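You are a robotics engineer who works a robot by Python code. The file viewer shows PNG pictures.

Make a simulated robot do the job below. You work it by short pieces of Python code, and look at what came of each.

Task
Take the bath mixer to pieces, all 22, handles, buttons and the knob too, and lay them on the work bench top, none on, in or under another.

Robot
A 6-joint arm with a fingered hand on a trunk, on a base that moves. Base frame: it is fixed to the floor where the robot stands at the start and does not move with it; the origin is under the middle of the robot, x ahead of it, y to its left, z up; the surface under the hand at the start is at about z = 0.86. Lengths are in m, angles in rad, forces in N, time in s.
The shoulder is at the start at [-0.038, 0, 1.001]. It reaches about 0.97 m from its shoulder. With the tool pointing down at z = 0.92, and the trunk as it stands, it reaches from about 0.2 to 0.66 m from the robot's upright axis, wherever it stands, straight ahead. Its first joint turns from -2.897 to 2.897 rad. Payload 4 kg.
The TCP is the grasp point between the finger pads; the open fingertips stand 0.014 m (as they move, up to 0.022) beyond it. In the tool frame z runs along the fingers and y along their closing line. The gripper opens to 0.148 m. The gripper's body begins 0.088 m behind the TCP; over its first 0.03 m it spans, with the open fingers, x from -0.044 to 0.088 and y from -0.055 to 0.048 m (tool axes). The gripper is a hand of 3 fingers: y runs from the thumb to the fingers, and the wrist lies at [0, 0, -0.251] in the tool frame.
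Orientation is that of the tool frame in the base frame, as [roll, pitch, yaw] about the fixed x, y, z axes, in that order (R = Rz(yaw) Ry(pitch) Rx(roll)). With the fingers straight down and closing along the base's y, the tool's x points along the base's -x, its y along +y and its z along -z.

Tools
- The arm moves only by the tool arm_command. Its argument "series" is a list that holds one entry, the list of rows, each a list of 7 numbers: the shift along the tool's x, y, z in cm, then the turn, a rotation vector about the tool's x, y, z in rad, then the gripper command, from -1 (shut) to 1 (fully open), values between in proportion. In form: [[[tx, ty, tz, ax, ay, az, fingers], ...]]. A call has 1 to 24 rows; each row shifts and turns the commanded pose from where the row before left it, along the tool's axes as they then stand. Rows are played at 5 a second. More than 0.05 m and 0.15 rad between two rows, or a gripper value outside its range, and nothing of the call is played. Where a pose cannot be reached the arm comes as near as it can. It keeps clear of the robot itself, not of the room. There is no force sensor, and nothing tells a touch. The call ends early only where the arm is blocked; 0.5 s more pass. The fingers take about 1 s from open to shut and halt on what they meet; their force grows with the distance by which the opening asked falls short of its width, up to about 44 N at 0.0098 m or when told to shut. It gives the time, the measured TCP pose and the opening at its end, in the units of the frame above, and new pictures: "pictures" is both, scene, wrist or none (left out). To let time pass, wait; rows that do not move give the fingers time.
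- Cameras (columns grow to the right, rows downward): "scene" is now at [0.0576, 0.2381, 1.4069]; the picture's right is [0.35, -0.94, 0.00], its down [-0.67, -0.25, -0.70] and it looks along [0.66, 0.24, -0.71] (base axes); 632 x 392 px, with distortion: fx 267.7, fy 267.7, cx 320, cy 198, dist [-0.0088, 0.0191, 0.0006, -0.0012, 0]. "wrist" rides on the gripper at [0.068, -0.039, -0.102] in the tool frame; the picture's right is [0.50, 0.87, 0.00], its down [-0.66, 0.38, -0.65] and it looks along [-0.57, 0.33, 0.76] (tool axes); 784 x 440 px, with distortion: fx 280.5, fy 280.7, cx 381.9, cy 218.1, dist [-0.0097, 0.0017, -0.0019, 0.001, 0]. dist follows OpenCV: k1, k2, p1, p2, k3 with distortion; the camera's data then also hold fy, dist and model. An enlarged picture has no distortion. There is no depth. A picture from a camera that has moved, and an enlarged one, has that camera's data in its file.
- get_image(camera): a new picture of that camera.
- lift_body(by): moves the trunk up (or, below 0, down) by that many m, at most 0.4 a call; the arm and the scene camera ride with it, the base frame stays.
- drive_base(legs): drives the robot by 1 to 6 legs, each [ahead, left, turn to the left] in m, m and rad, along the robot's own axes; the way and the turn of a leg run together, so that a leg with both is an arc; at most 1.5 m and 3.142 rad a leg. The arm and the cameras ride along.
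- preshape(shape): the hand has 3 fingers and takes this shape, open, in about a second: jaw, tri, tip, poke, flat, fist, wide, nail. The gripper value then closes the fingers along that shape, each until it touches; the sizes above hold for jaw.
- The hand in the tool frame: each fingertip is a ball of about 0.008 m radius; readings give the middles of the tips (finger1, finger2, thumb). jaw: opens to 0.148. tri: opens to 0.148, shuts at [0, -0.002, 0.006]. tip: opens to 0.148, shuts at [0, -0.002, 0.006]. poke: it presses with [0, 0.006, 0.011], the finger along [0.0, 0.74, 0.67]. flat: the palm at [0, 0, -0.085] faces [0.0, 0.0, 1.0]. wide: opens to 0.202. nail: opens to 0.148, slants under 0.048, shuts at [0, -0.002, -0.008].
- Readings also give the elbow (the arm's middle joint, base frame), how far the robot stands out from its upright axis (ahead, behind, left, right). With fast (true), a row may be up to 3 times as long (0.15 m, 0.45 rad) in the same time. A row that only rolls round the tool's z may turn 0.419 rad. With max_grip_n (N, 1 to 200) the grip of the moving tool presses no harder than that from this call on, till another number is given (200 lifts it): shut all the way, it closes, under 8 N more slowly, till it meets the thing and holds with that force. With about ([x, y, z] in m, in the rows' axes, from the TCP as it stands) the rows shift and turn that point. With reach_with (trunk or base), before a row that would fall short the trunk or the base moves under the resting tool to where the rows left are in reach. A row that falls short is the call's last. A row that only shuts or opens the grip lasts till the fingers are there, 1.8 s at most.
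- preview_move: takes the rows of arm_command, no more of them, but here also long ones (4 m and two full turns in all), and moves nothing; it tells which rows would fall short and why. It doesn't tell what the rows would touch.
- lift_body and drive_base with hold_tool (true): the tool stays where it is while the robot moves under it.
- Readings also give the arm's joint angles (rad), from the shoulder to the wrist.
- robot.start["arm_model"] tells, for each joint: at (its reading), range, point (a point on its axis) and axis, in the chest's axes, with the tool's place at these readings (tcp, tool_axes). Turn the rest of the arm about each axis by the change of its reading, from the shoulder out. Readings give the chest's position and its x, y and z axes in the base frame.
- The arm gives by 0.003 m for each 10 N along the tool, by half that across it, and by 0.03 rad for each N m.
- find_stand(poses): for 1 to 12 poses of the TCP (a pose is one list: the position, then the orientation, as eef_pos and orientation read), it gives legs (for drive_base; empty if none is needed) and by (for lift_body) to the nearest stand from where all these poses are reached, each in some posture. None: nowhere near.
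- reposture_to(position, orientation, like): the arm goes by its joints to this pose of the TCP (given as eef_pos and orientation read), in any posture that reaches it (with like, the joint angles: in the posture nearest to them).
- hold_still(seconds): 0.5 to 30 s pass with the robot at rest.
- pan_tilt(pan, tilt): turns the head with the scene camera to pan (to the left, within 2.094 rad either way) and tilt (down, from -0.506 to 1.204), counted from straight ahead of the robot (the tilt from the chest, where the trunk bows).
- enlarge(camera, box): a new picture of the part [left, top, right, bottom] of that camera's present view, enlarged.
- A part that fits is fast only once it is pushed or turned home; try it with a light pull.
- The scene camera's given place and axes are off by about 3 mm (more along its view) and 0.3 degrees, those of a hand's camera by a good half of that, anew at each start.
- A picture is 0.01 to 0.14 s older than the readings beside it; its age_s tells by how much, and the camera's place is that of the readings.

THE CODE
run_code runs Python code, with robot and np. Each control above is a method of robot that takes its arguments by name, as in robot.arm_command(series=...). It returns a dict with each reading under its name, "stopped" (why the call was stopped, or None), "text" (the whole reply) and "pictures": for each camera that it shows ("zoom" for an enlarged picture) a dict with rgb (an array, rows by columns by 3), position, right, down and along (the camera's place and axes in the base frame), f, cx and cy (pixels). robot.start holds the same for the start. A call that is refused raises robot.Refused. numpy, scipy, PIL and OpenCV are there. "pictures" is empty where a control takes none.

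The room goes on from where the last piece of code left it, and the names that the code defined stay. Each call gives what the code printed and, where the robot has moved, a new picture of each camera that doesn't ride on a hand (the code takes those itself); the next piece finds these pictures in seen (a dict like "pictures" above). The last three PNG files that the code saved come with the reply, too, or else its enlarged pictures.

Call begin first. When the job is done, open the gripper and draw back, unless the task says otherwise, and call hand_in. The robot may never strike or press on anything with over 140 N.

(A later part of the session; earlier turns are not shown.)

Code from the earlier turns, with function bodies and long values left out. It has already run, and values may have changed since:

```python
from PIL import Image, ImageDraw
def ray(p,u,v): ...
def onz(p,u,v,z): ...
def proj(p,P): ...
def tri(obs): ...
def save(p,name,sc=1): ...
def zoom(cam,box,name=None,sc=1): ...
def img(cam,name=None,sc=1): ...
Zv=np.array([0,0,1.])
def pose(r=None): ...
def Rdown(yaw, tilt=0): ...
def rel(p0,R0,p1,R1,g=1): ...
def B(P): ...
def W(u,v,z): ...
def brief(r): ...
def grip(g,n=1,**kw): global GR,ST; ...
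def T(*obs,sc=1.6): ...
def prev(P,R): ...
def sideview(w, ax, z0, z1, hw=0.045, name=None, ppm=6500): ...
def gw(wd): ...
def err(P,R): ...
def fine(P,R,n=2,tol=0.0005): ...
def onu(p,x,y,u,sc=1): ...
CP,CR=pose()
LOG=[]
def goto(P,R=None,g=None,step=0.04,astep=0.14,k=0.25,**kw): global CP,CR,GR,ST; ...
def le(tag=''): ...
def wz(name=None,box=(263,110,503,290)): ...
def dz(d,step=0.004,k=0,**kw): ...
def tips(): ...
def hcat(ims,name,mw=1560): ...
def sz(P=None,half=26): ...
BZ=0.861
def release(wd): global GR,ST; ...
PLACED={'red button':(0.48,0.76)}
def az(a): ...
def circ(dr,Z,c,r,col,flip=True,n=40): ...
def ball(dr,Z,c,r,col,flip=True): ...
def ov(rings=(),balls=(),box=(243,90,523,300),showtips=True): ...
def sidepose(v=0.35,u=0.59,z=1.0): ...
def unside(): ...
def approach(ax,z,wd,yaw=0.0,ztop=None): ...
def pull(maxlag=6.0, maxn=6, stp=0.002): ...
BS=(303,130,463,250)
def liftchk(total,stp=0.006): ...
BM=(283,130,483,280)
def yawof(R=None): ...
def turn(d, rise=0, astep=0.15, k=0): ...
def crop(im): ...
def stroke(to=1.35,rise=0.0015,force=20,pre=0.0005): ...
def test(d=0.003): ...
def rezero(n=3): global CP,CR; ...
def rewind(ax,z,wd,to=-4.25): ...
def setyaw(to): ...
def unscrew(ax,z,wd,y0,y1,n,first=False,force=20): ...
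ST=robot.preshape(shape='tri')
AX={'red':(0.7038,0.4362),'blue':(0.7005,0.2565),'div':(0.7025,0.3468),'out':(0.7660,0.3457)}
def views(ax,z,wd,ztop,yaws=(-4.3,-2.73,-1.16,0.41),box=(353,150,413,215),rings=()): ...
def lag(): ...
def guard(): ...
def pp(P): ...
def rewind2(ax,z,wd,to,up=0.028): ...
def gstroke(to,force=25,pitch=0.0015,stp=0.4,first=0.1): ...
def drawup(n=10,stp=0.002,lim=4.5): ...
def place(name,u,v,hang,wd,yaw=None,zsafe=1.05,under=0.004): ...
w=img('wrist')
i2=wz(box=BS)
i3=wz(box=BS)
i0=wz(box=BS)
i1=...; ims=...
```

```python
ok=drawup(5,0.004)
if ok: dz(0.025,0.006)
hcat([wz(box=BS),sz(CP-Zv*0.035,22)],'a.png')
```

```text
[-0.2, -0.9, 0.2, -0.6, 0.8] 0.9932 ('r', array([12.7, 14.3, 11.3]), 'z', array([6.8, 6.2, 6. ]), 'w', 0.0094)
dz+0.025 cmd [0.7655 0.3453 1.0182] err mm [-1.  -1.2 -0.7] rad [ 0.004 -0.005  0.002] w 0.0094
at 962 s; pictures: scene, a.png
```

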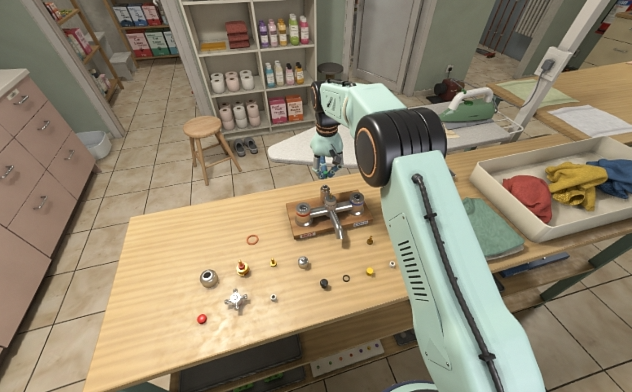

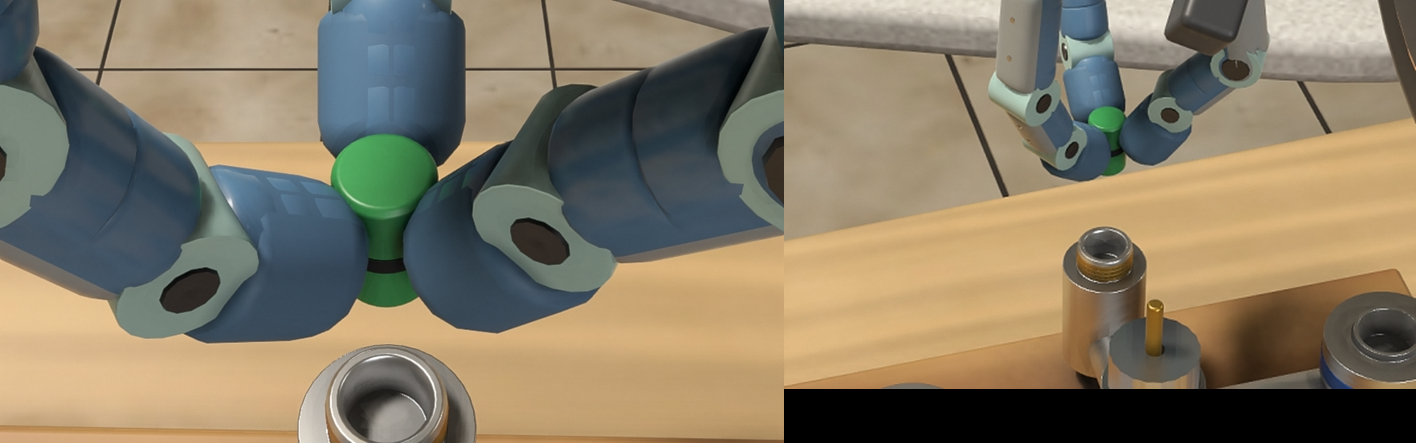

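```python
ims=place('check valve',0.48,0.51,0.0245,0.030,yaw=-0.3,under=0.006)
hcat(ims,'a.png')
goto(W(*AX['div'],1.05),Rdown(-0.524),g=gw(0.054))
ims,Zs=views(AX['div'],0.985,0.054,0.962,yaws=(0.41,-1.16,-2.73,-4.3),box=(323,130,443,220))
hcat(ims,'b.png')
```

```text
cmd [0.48   0.51   0.8905] err mm [ 0.8  0.1 -0.7] rad [-0.002 -0.005 -0.002] w 0.0095
errs [-0.1, -0.3, 1.0, -0.7, 1.1, 2.1] contact z 0.8835 expected 0.8855
at 987 s; pictures: scene, a.png, b.png
```

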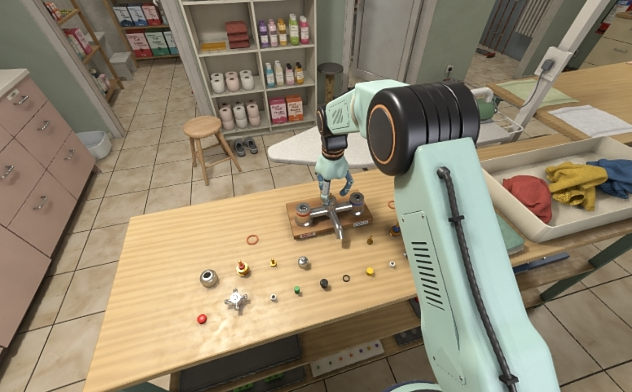

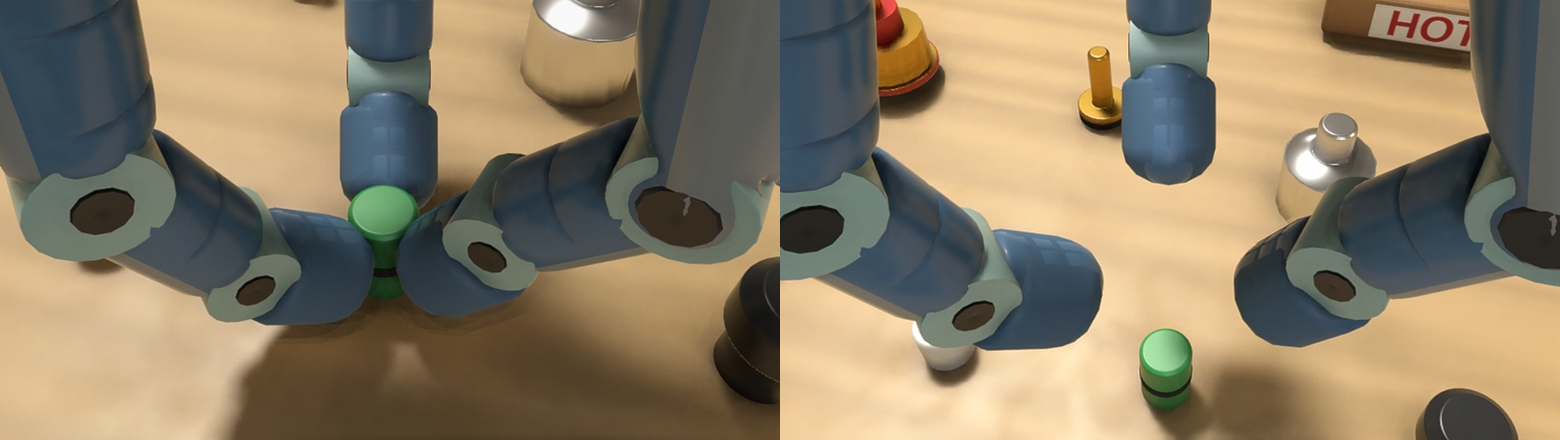

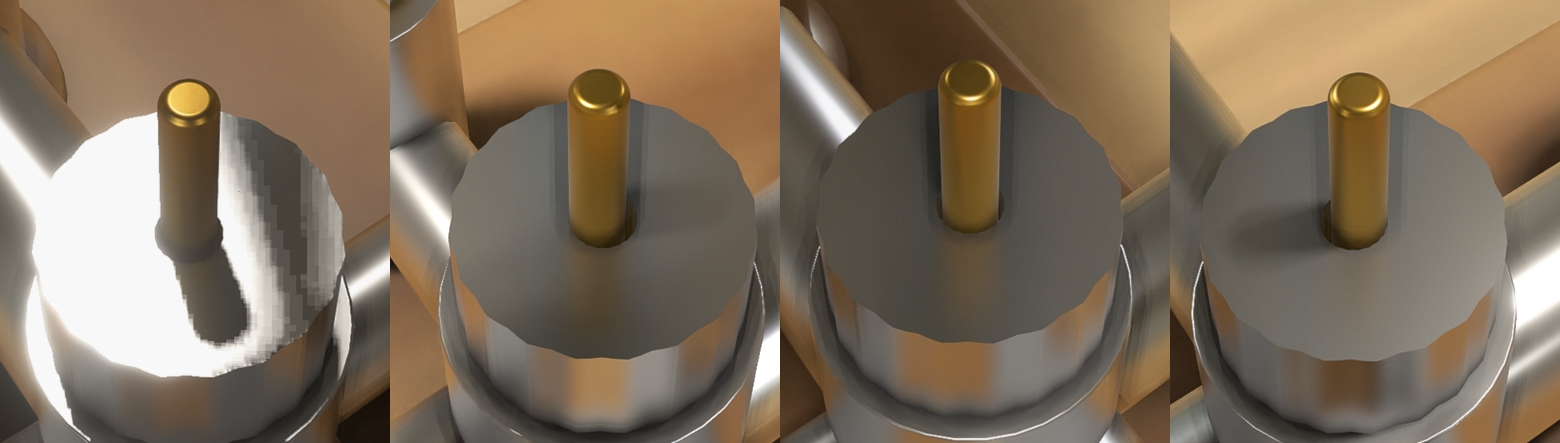

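```python
AX['div']=(0.7015,0.3455)
Y0=-4.36
R=Rdown(Y0)
goto(W(*AX['div'],0.975),R,g=gw(0.048),step=0.01,k=0);goto(W(*AX['div'],0.9603),R,step=0.005,k=0);le()
grip(-1,max_grip_n=26);print(lag(),ST['gripper_width'])
ims=[wz(box=BS)]
for i in range(7):
    turn(0.07,astep=0.035); L=lag(); print(i,L,ST['gripper_width'],LOG[-1][1].round(1))
    if not guard() or L[0][:2].mean()>0.28: print('guard');break
ims.append(wz(box=BS))
hcat(ims,'a.png')
```

```text
cmd [0.7015 0.3455 0.9603] err mm [ 0.  -1.2 -0.7] rad [ 0.001 -0.004  0.002] w 0.0479
(array([-0.  , -0.01, -0.01]), array([19.9, 21.2, 21.4]), array([5.6, 4.7, 4.4]), array([-0.4, -0.3])) 0.0291
0 (array([ 0.12,  0.05, -0.01]), array([19.2, 21.2, 21.4]), array([4.3, 5.2, 4.4]), array([-1.2, -0.1])) 0.0291 [ 1.6 -1.3  0. ]
1 (array([ 0.15,  0.1 , -0.01]), array([20.3, 23. , 21.4]), array([4.9, 5.2, 4.4]), array([-1.7,  0.2])) 0.0291 [ 1.7 -1.1  0.1]
2 (array([ 0.15,  0.1 , -0.01]), array([20.3, 23. , 21.4]), array([4.9, 5.2, 4.4]), array([-1.7,  0.2])) 0.0289 [ 1.8 -1.   0.2]
3 (array([ 0.15,  0.09, -0.01]), array([20.3, 21.3, 21.4]), array([4.9, 5.3, 4.4]), array([-1.2,  0.1])) 0.0289 [ 1.8 -0.9  0.2]
4 (array([-0.02, -0.06, -0.01]), array([20.6, 20.8, 21.4]), array([5.9, 6. , 4.4]), array([0.2, 0. ])) 0.0289 [-0.1  0.9 -0.4]
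5 (array([-0.48, -0.49, -0.01]), array([21.3, 19.6, 21.4]), array([5.2, 4.1, 4.4]), array([ 3.6, -1.3])) 0.0277 [-0.6  2.  -0.9]
guard
at 995 s; pictures: scene, a.png
```

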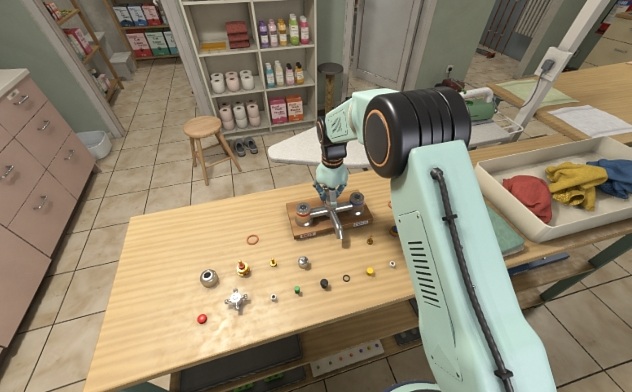

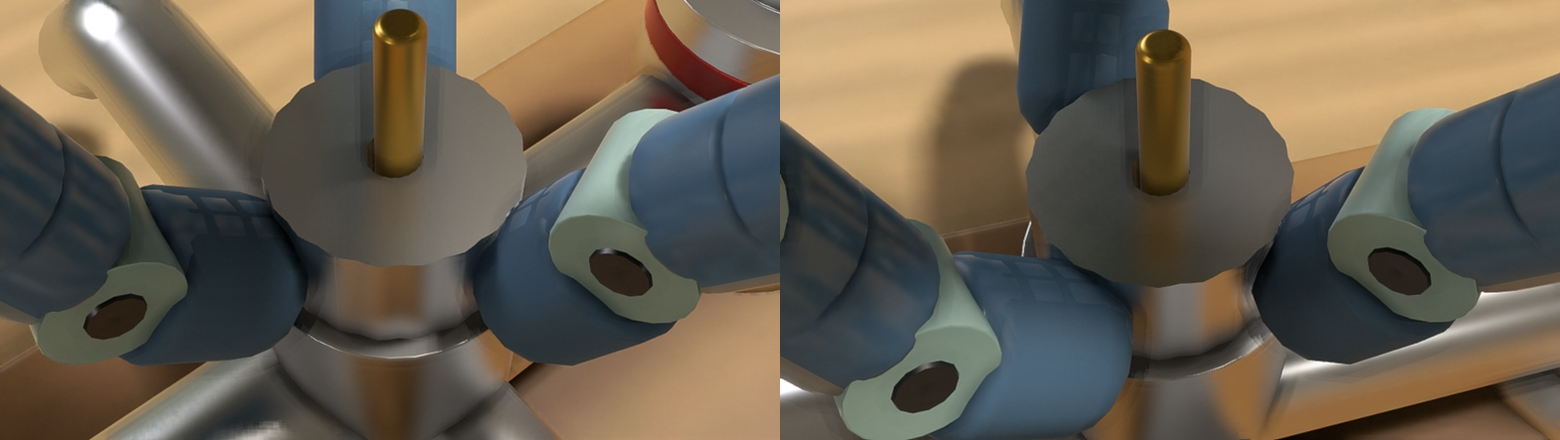

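```python
release(0.05); print(lag())
rewind2(AX['div'],0.9607,0.048,-4.36,up=0.02)
i1=wz(box=BS)
ok=gstroke(1.25,force=13,stp=0.45)
if ok: print(test())
hcat([i1,wz(box=BS)],'a.png')
```

```text
(array([-0.02, -0.02,  0.02]), array([33.6, 32.9, 32.8]), array([5.6, 6.2, 6.1]), array([0.6, 0.2]))
stroke [(0.07, -1.4), (0.04, -1.5), (0.01, -1.3), (0.01, -0.3), (0.01, -0.6), (0.01, -0.5), (0.01, -0.7), (0.01, -0.2)] z 0.9620 0.0282
test -3.2 z 0.9650
False
at 1021 s; pictures: scene, a.png
```

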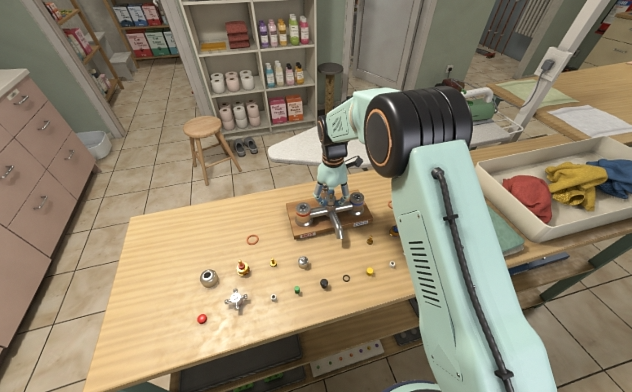

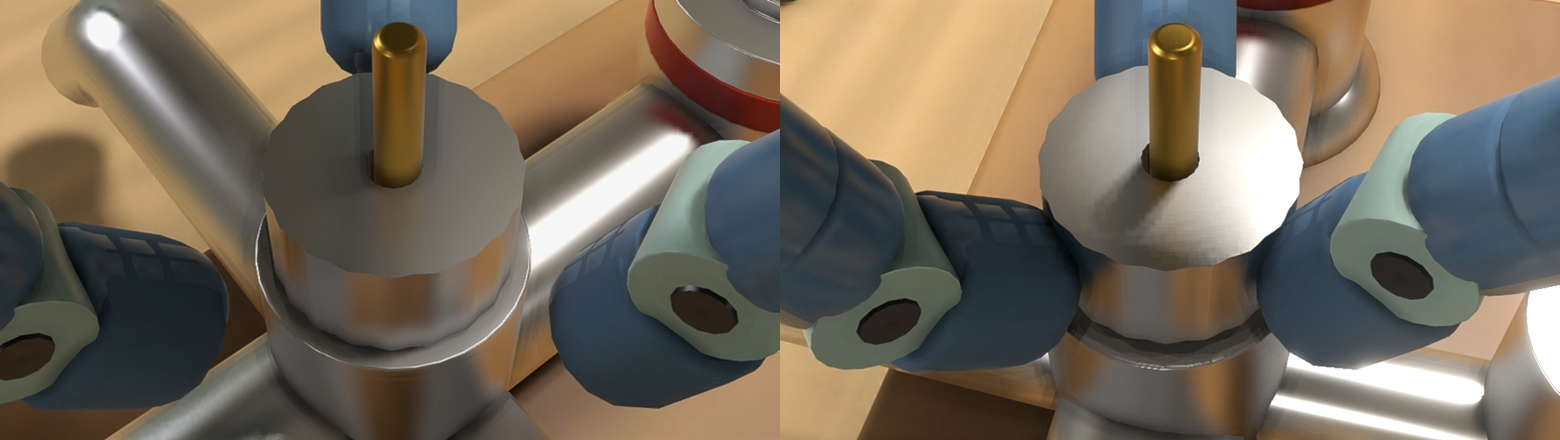

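```python
free=False
for n in range(3):
    rewind2(AX['div'],CP[2]-0.0001,0.048,-4.36,up=0.018)
    ok=gstroke(1.25,force=13,stp=0.55)
    if not ok: break
    free=test()
    if free: break
    if abs(LOG[-2][1][2])<2.7 : break
print(free)
hcat([wz(box=BM),sz(None,22)],'a.png')
```

```text
stroke [(0.01, -0.8), (-0.01, -0.8), (0.01, -1.5), (0.01, -0.5), (-0.01, -1.7), (0.01, -0.7), (0.01, -0.5)] z 0.9633 0.0305
test -3.4 z 0.9663
stroke [(0.01, -1.3), (0.01, -1.4), (-0.01, -1.5), (-0.01, -1.9), (0.0, -1.3), (0.02, -1.5), (-0.02, -2.2)] z 0.9645 0.0299
test -3.9 z 0.9675
stroke [(0.04, -1.1), (0.03, -1.4), (0.03, -0.1), (0.01, -1.0), (0.0, -0.5), (0.04, -1.0), (-0.0, -1.4)] z 0.9658 0.0293
test -2.0 z 0.9688
False
at 1096 s; pictures: scene, a.png
```

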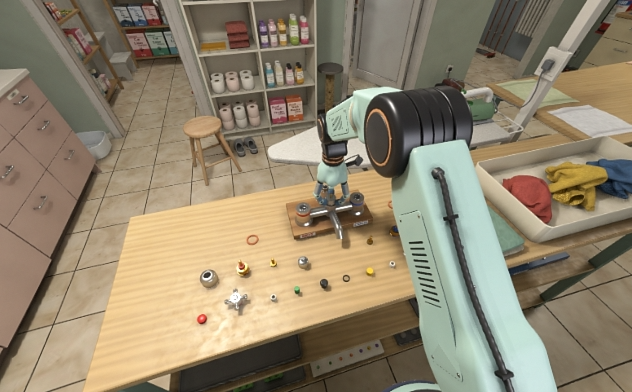

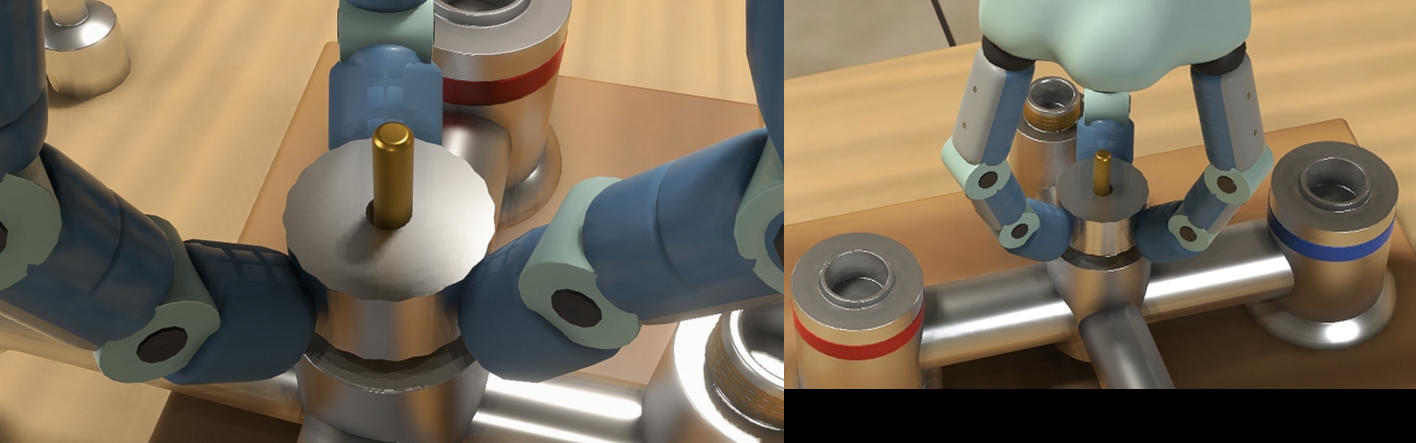

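```python
ok=drawup(6); i1=wz(box=BM)
if ok: ok=drawup(4,0.004)
hcat([i1,wz(box=BM)],'a.png'); sz(CP-Zv*0.02,22).save('b.png')
```

```text
[-1.5, -0.9, -1.1, -1.5, -1.1, -0.7] 0.9777573133853231 ('r', array([20.6, 23.4, 20.9]), 'z', array([4.7, 6.2, 5.4]), 'w', 0.0287)
[-0.6, -0.9, -1.2, -1.3] 0.9937573133853231 ('r', array([22. , 22.5, 20.5]), 'z', array([5.8, 6.7, 6.1]), 'w', 0.0291)
at 1104 s; pictures: scene, a.png, b.png
```

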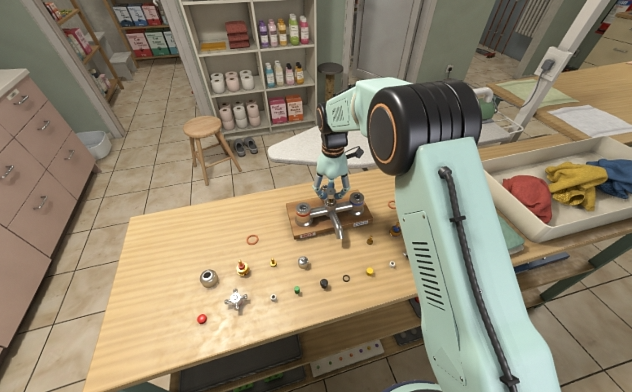

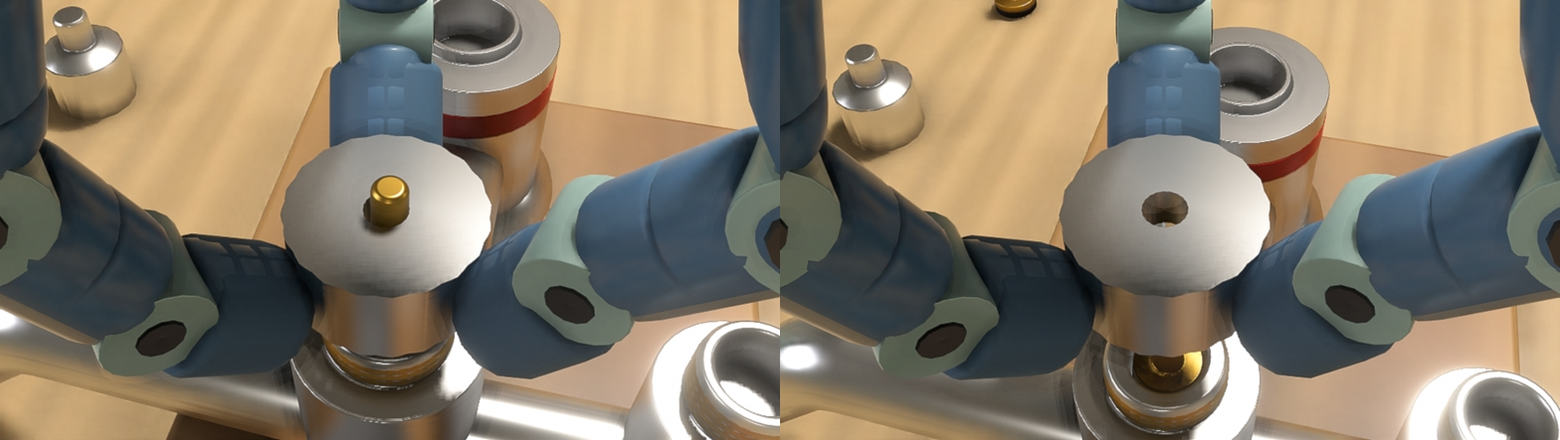

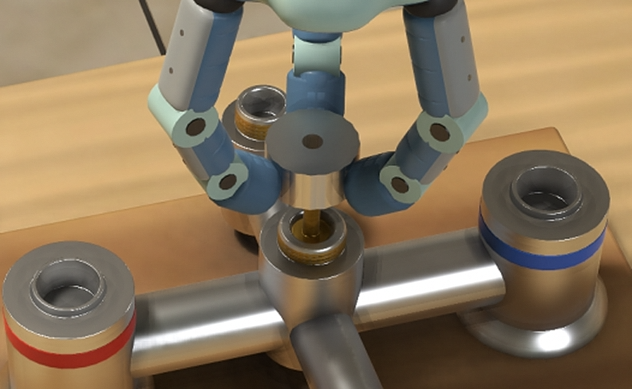

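```python
dz(0.03,0.005); rezero(); goto(np.r_[CP[:2],1.05],CR); turn(-1.25,astep=0.2,k=0.3)
ims=place('diverter cap',0.675,0.70,0.017,0.05,yaw=0.0,under=0.004)
hcat(ims,'a.png')
w=sidepose(0.39,0.55)
s1=sideview(w,AX['div'],0.925,0.99,0.03,ppm=9000)
unside()
goto(W(AX['div'][0]+0.04,AX['div'][1],1.04),Rdown(-0.524),g=gw(0.1))
w=img('wrist');c=proj(w,W(*AX['div'],0.95)); i2=wz(box=(c[0]-60,max(0,c[1]-45),c[0]+60,c[1]+45))
hcat([s1,i2],'b.png')
```

```text
dz+0.030 cmd [0.7015 0.3455 1.0238] err mm [ 1.3  0.3 -1.9] rad [0.001 0.001 0.006] w 0.0292
rezero [ 1.1  0.7 -1.8]
 cmd [0.675 0.7   0.883] err mm [-0.4 -0.6 -1.9] rad [-0.    -0.002 -0.003] w 0.0285
errs [-0.1, -0.7, -0.7, 1.4, 0.7, 1.0] contact z 0.8747 expected 0.8780
view elev 22.6
at 1133 s; pictures: scene, a.png, b.png
```

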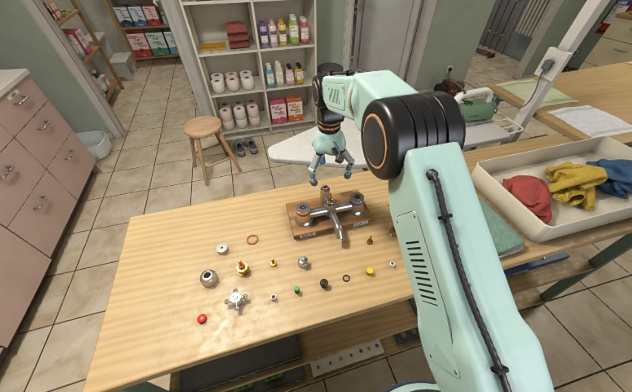

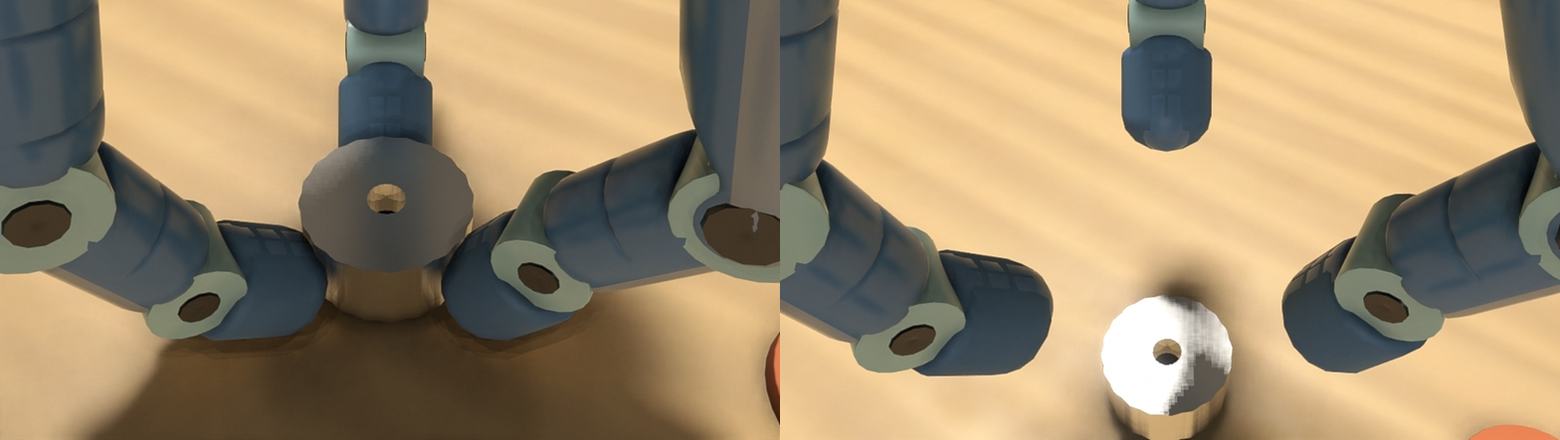

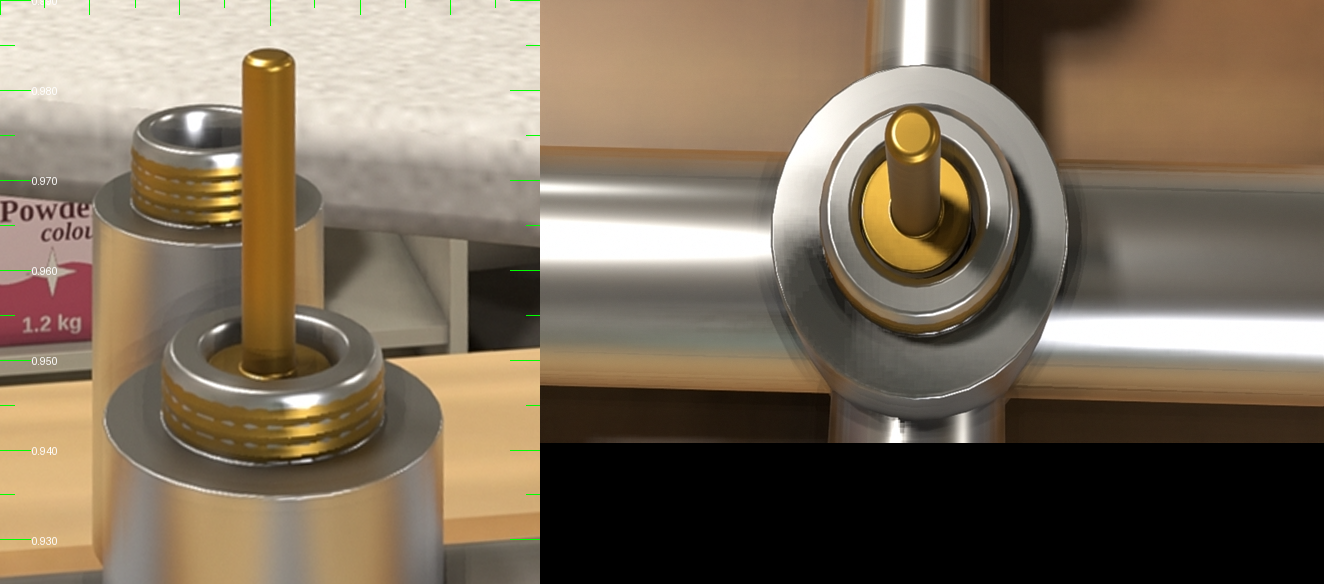

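```python
approach((0.7018,0.3458),0.974,0.024,-0.524)
i1=ov([(AX['div'],0.003,0.984)],box=BS)
grip(-1,max_grip_n=8);print(lag(),ST['gripper_width'],err(CP,CR))
ok=pull(maxlag=4.5)
if ok: ok=drawup(6,0.004)
if ok: dz(0.025,0.006)
hcat([i1,wz(box=BS)],'a.png'); sz(CP-Zv*0.04,24).resize((1264,778),Image.LANCZOS).save('b.png')
```

```text
cmd [0.7018 0.3458 0.974 ] err mm [-0.7  1.3  1.1] rad [-0.001  0.    -0.004] w 0.0247
(array([0.04, 0.02, 0.07]), array([9.3, 9. , 7.1]), array([5.9, 6.6, 6.4]), array([0.2, 0.8])) 0.002 (array([-0.6052,  1.4358,  0.9   ]), array([-0.0005,  0.0002, -0.0036]))
pull errs [0.9, 0.6, 1.1] risen 7.1 ('r', array([9.3, 9. , 7.1]), 'z', array([5.4, 6.6, 6.4]), 'w', 0.0019)
[-0.2, -0.2, 0.4, 1.0, 1.1, 0.8] 1.004 ('r', array([9.4, 9. , 7.1]), 'z', array([4.7, 6.6, 6.4]), 'w', 0.0019)
dz+0.025 cmd [0.7018 0.3458 1.029 ] err mm [ 0.7 -0.1 -0.1] rad [-0.001  0.    -0.004] w 0.0019
at 1147 s; pictures: scene, a.png, b.png
```

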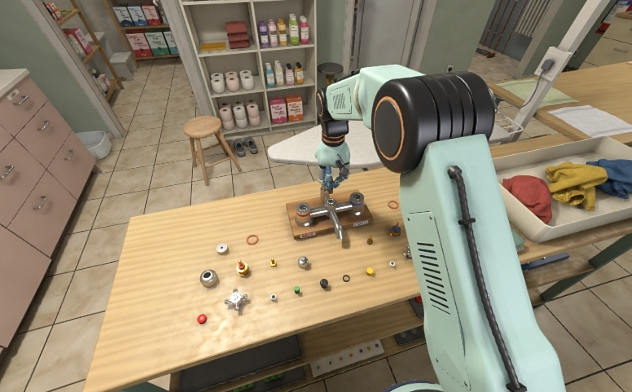

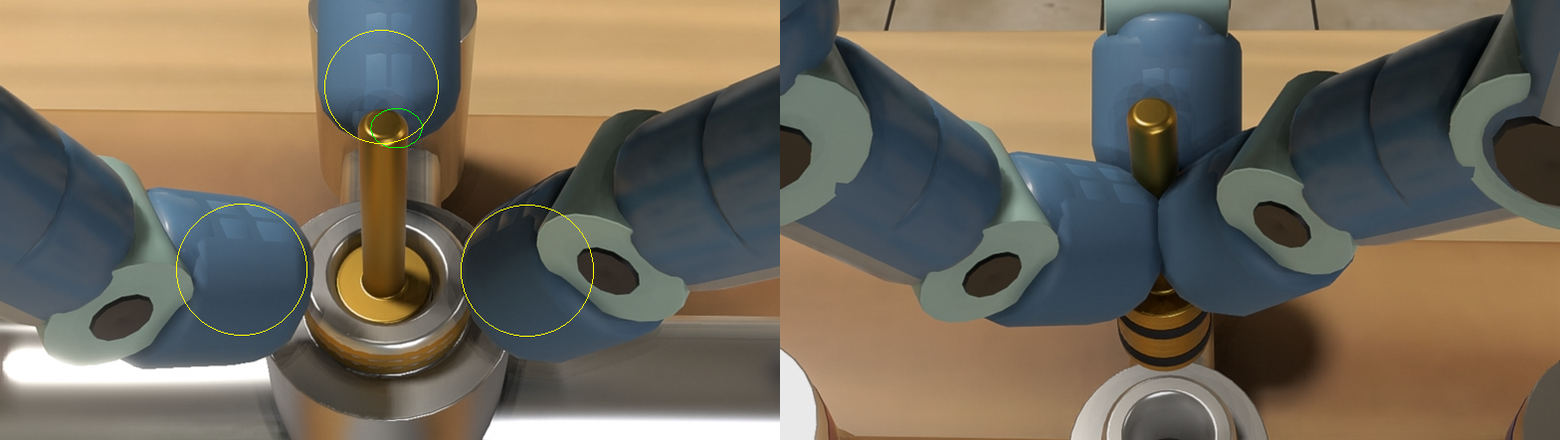

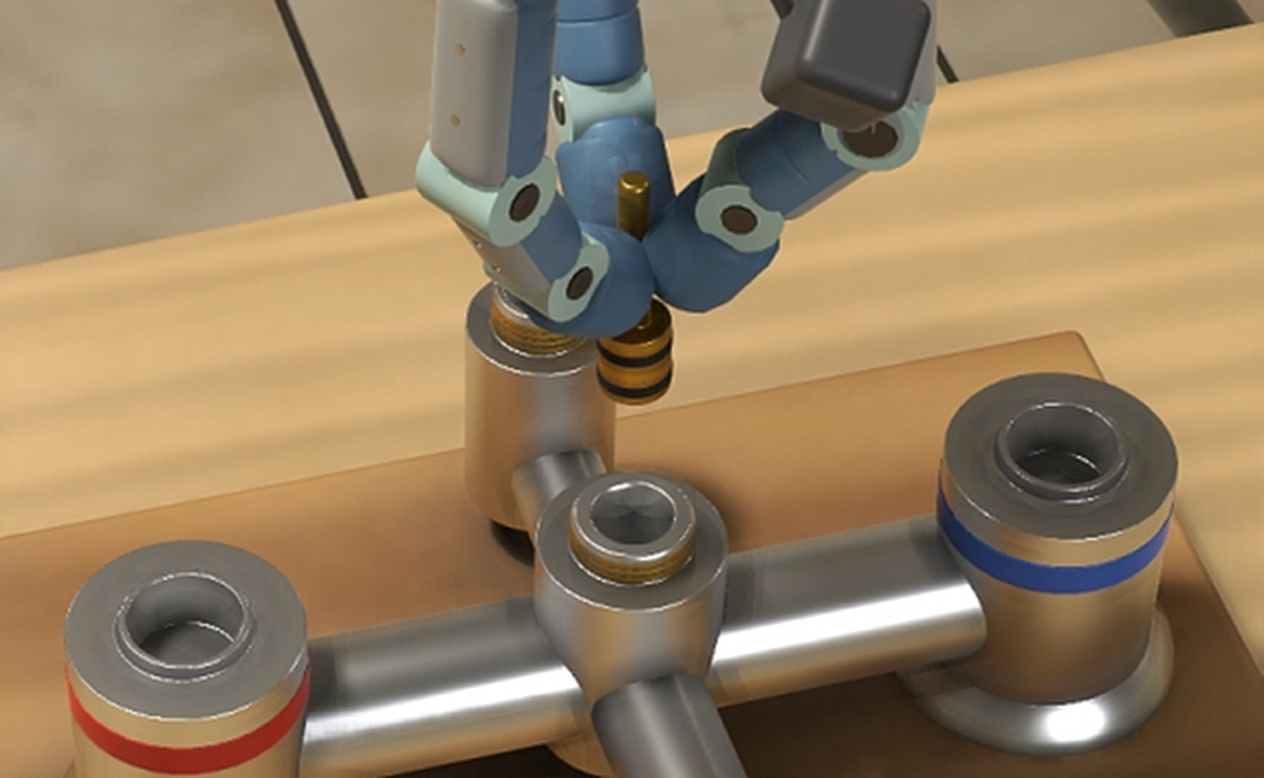

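```python
ims=place('plunger',0.56,0.825,0.042,0.028,yaw=0.0,zsafe=1.07,under=0.008)
hcat(ims,'a.png')
ims=[]
for k in('red','div','out','blue'):
    yaw=-0.524 if k!='out' else -2.094
    R=Rdown(yaw); camoff=B(R.apply([0.068,-0.039,0]))
    goto(W(AX[k][0]-camoff[0]*0.8,AX[k][1]-camoff[1]*0.8,1.02),R,g=gw(0.1))
    w=img('wrist');c=proj(w,W(*AX[k],0.945)); ims.append(wz(box=(c[0]-50,max(0,c[1]-40),c[0]+50,max(0,c[1]-40)+80)).crop((140,0,644,443)))
hcat(ims[:2],'b.png');hcat(ims[2:],'c.png')
```

```text
cmd [0.56  0.825 0.908] err mm [ 0.5 -0.8  1.4] rad [-0.001  0.003 -0.002] w 0.0021
errs [0.5, 0.8, -0.1, -0.0, 0.5, 1.3, 2.4] contact z 0.9001 expected 0.9030
at 1173 s; pictures: scene, a.png, b.png, c.png
```

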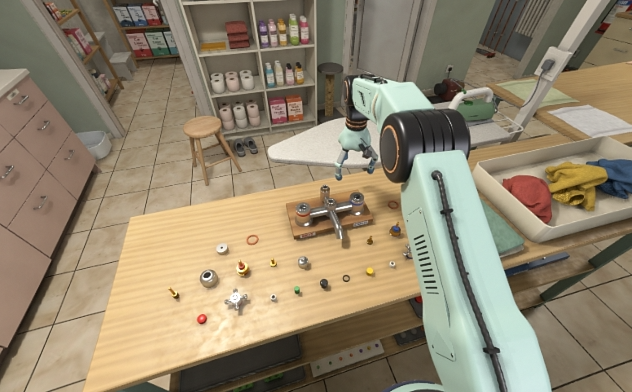

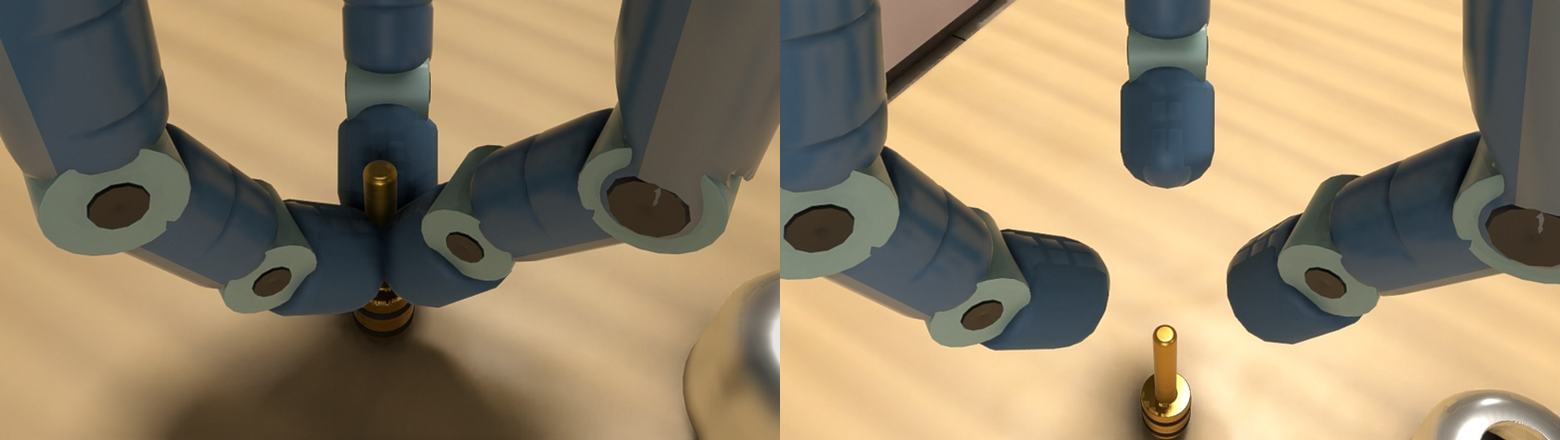

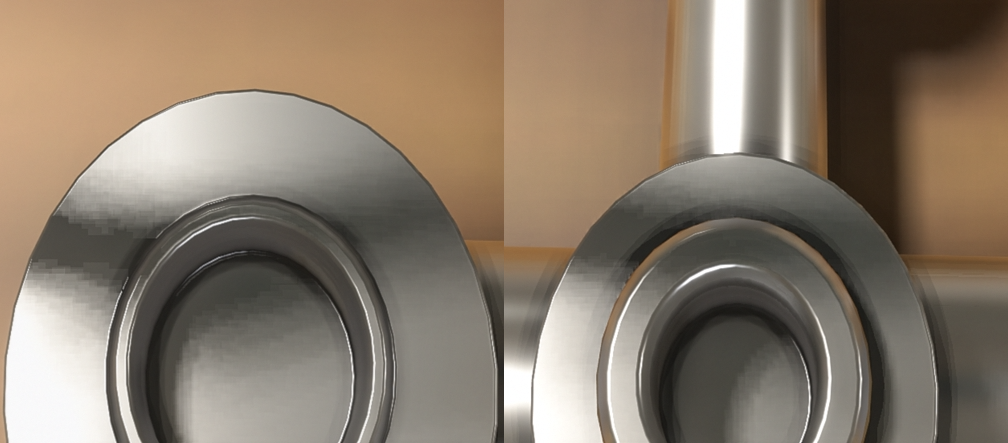

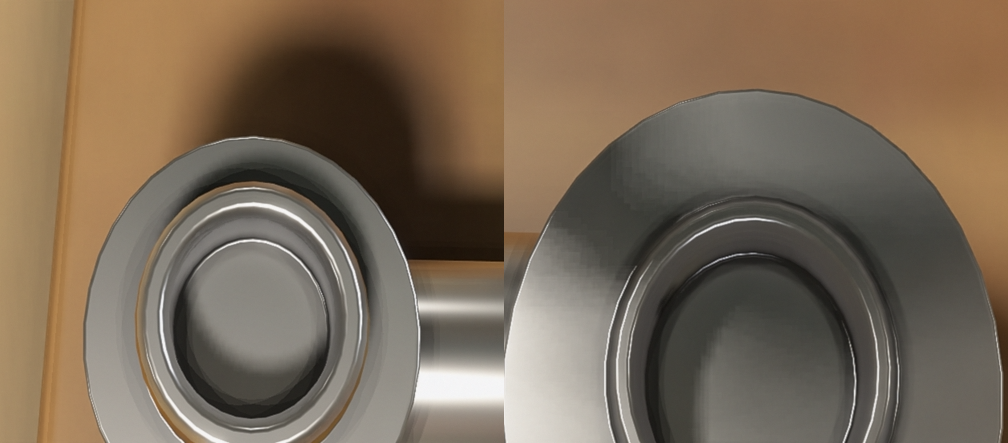

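```python
goto(W(0.62,0.35,1.08),Rdown(-0.524),g=1)
goto(W(0.55,0.35,1.06),Rdown(-0.524,0.2))
goto(W(0.55,0.35,0.985),Rdown(-0.524,0.25),step=0.02); print(ST['joint angles'])
w=img('wrist'); c=proj(w,W(0.66,0.346,0.90))
im=wz(box=(c[0]-150,max(0,c[1]-90),c[0]+150,c[1]+80)); im.resize((1400,int(im.height*1400/im.width)),Image.LANCZOS).save('a.png')
goto(W(0.55,0.35,1.06),Rdown(-0.524,0.1),step=0.025)
goto(W(0.66,0.53,1.06),Rdown(-2.094))
goto(W(0.66,0.55,1.0),Rdown(-2.094),step=0.02)
w=img('wrist'); c=proj(w,W(0.68,0.346,0.91))
im=wz(box=(c[0]-130,max(0,c[1]-80),c[0]+130,c[1]+70)); im.resize((1400,int(im.height*1400/im.width)),Image.LANCZOS).save('b.png')
```

```text
[0.002, 0.295, 0.0, 2.189, 0.002, 0.326, -1.058]
at 1182 s; pictures: scene, a.png, b.png
```

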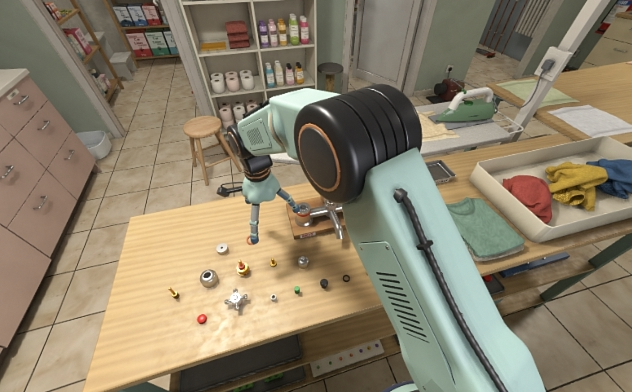

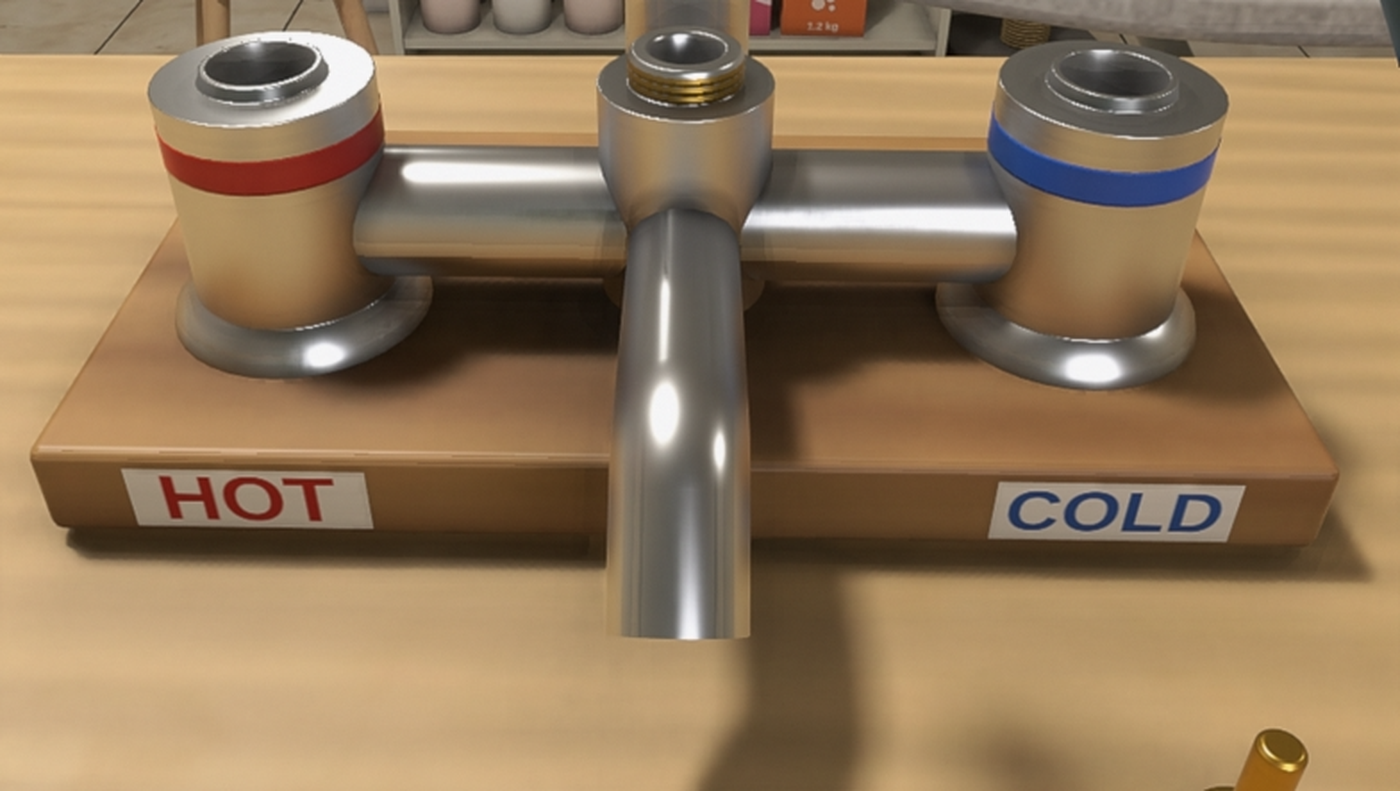

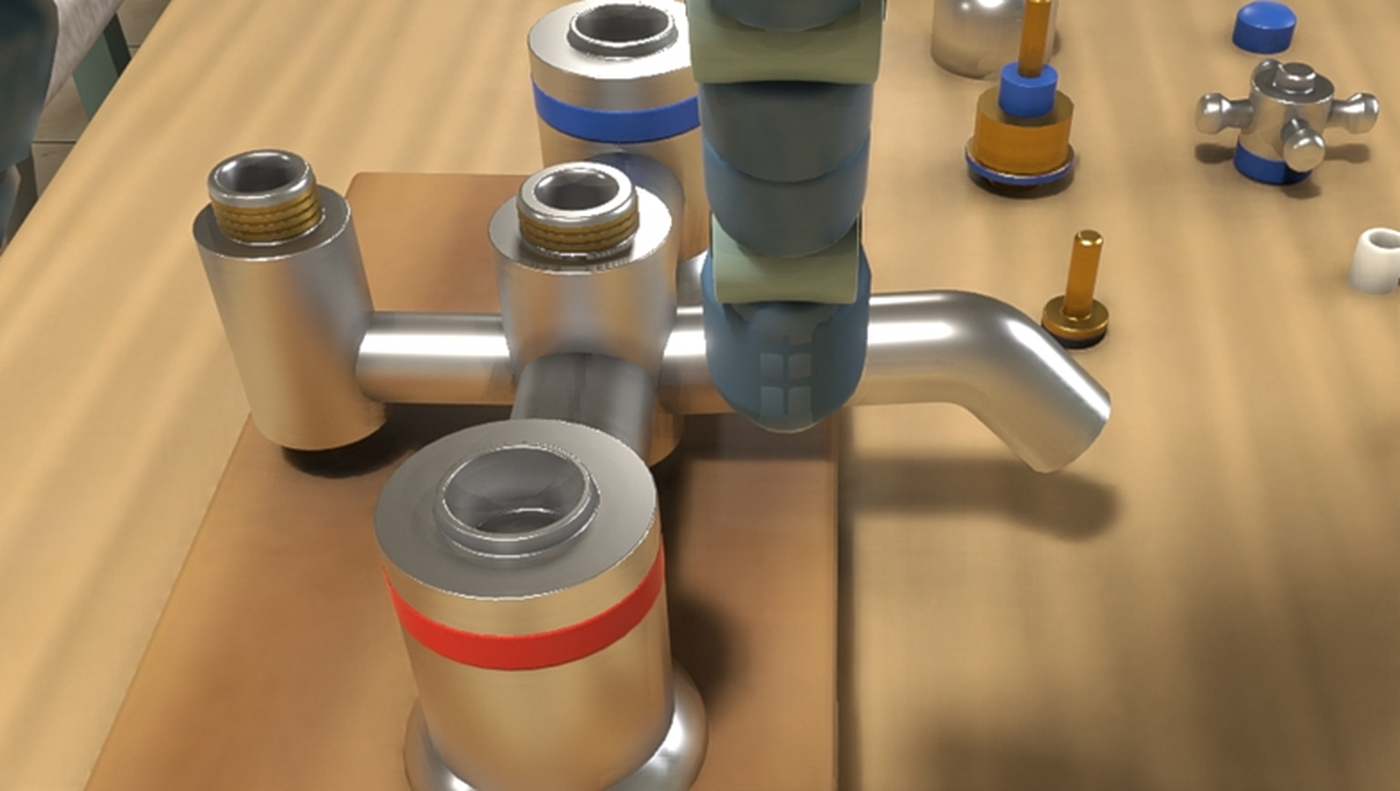

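```python
goto(np.r_[CP[:2],1.08],CR,step=0.025)
goto(W(0.60,0.55,1.08),Rdown(-0.524))
for nm,(u,v) in zip('abc',[(0.55,0.70),(0.53,0.42),(0.56,0.14)]):
    goto(W(u,v,1.07),Rdown(-0.524),g=1)
    im=wz(box=(190,0,575,240)); im.resize((1400,int(im.height*1400/im.width)),Image.LANCZOS).save(nm+'.png')
goto(W(0.50,0.14,1.22),Rdown(-0.3))
goto(W(0.36,0.08,1.26),Rdown(-0.6))
print(len(PLACED),list(PLACED))
```

```text
21 ['red button', 'blue button', 'red handle', 'blue handle', 'red sleeve', 'blue sleeve', 'knob', 'yellow cap', 'red shroud', 'blue shroud', 'red headwork', 'blue headwork', 'red jumper', 'blue jumper', 'red washer', 'blue washer', 'nipple', 'black washer', 'check valve', 'diverter cap', 'plunger']
at 1195 s; pictures: scene, a.png, b.png, c.png
```

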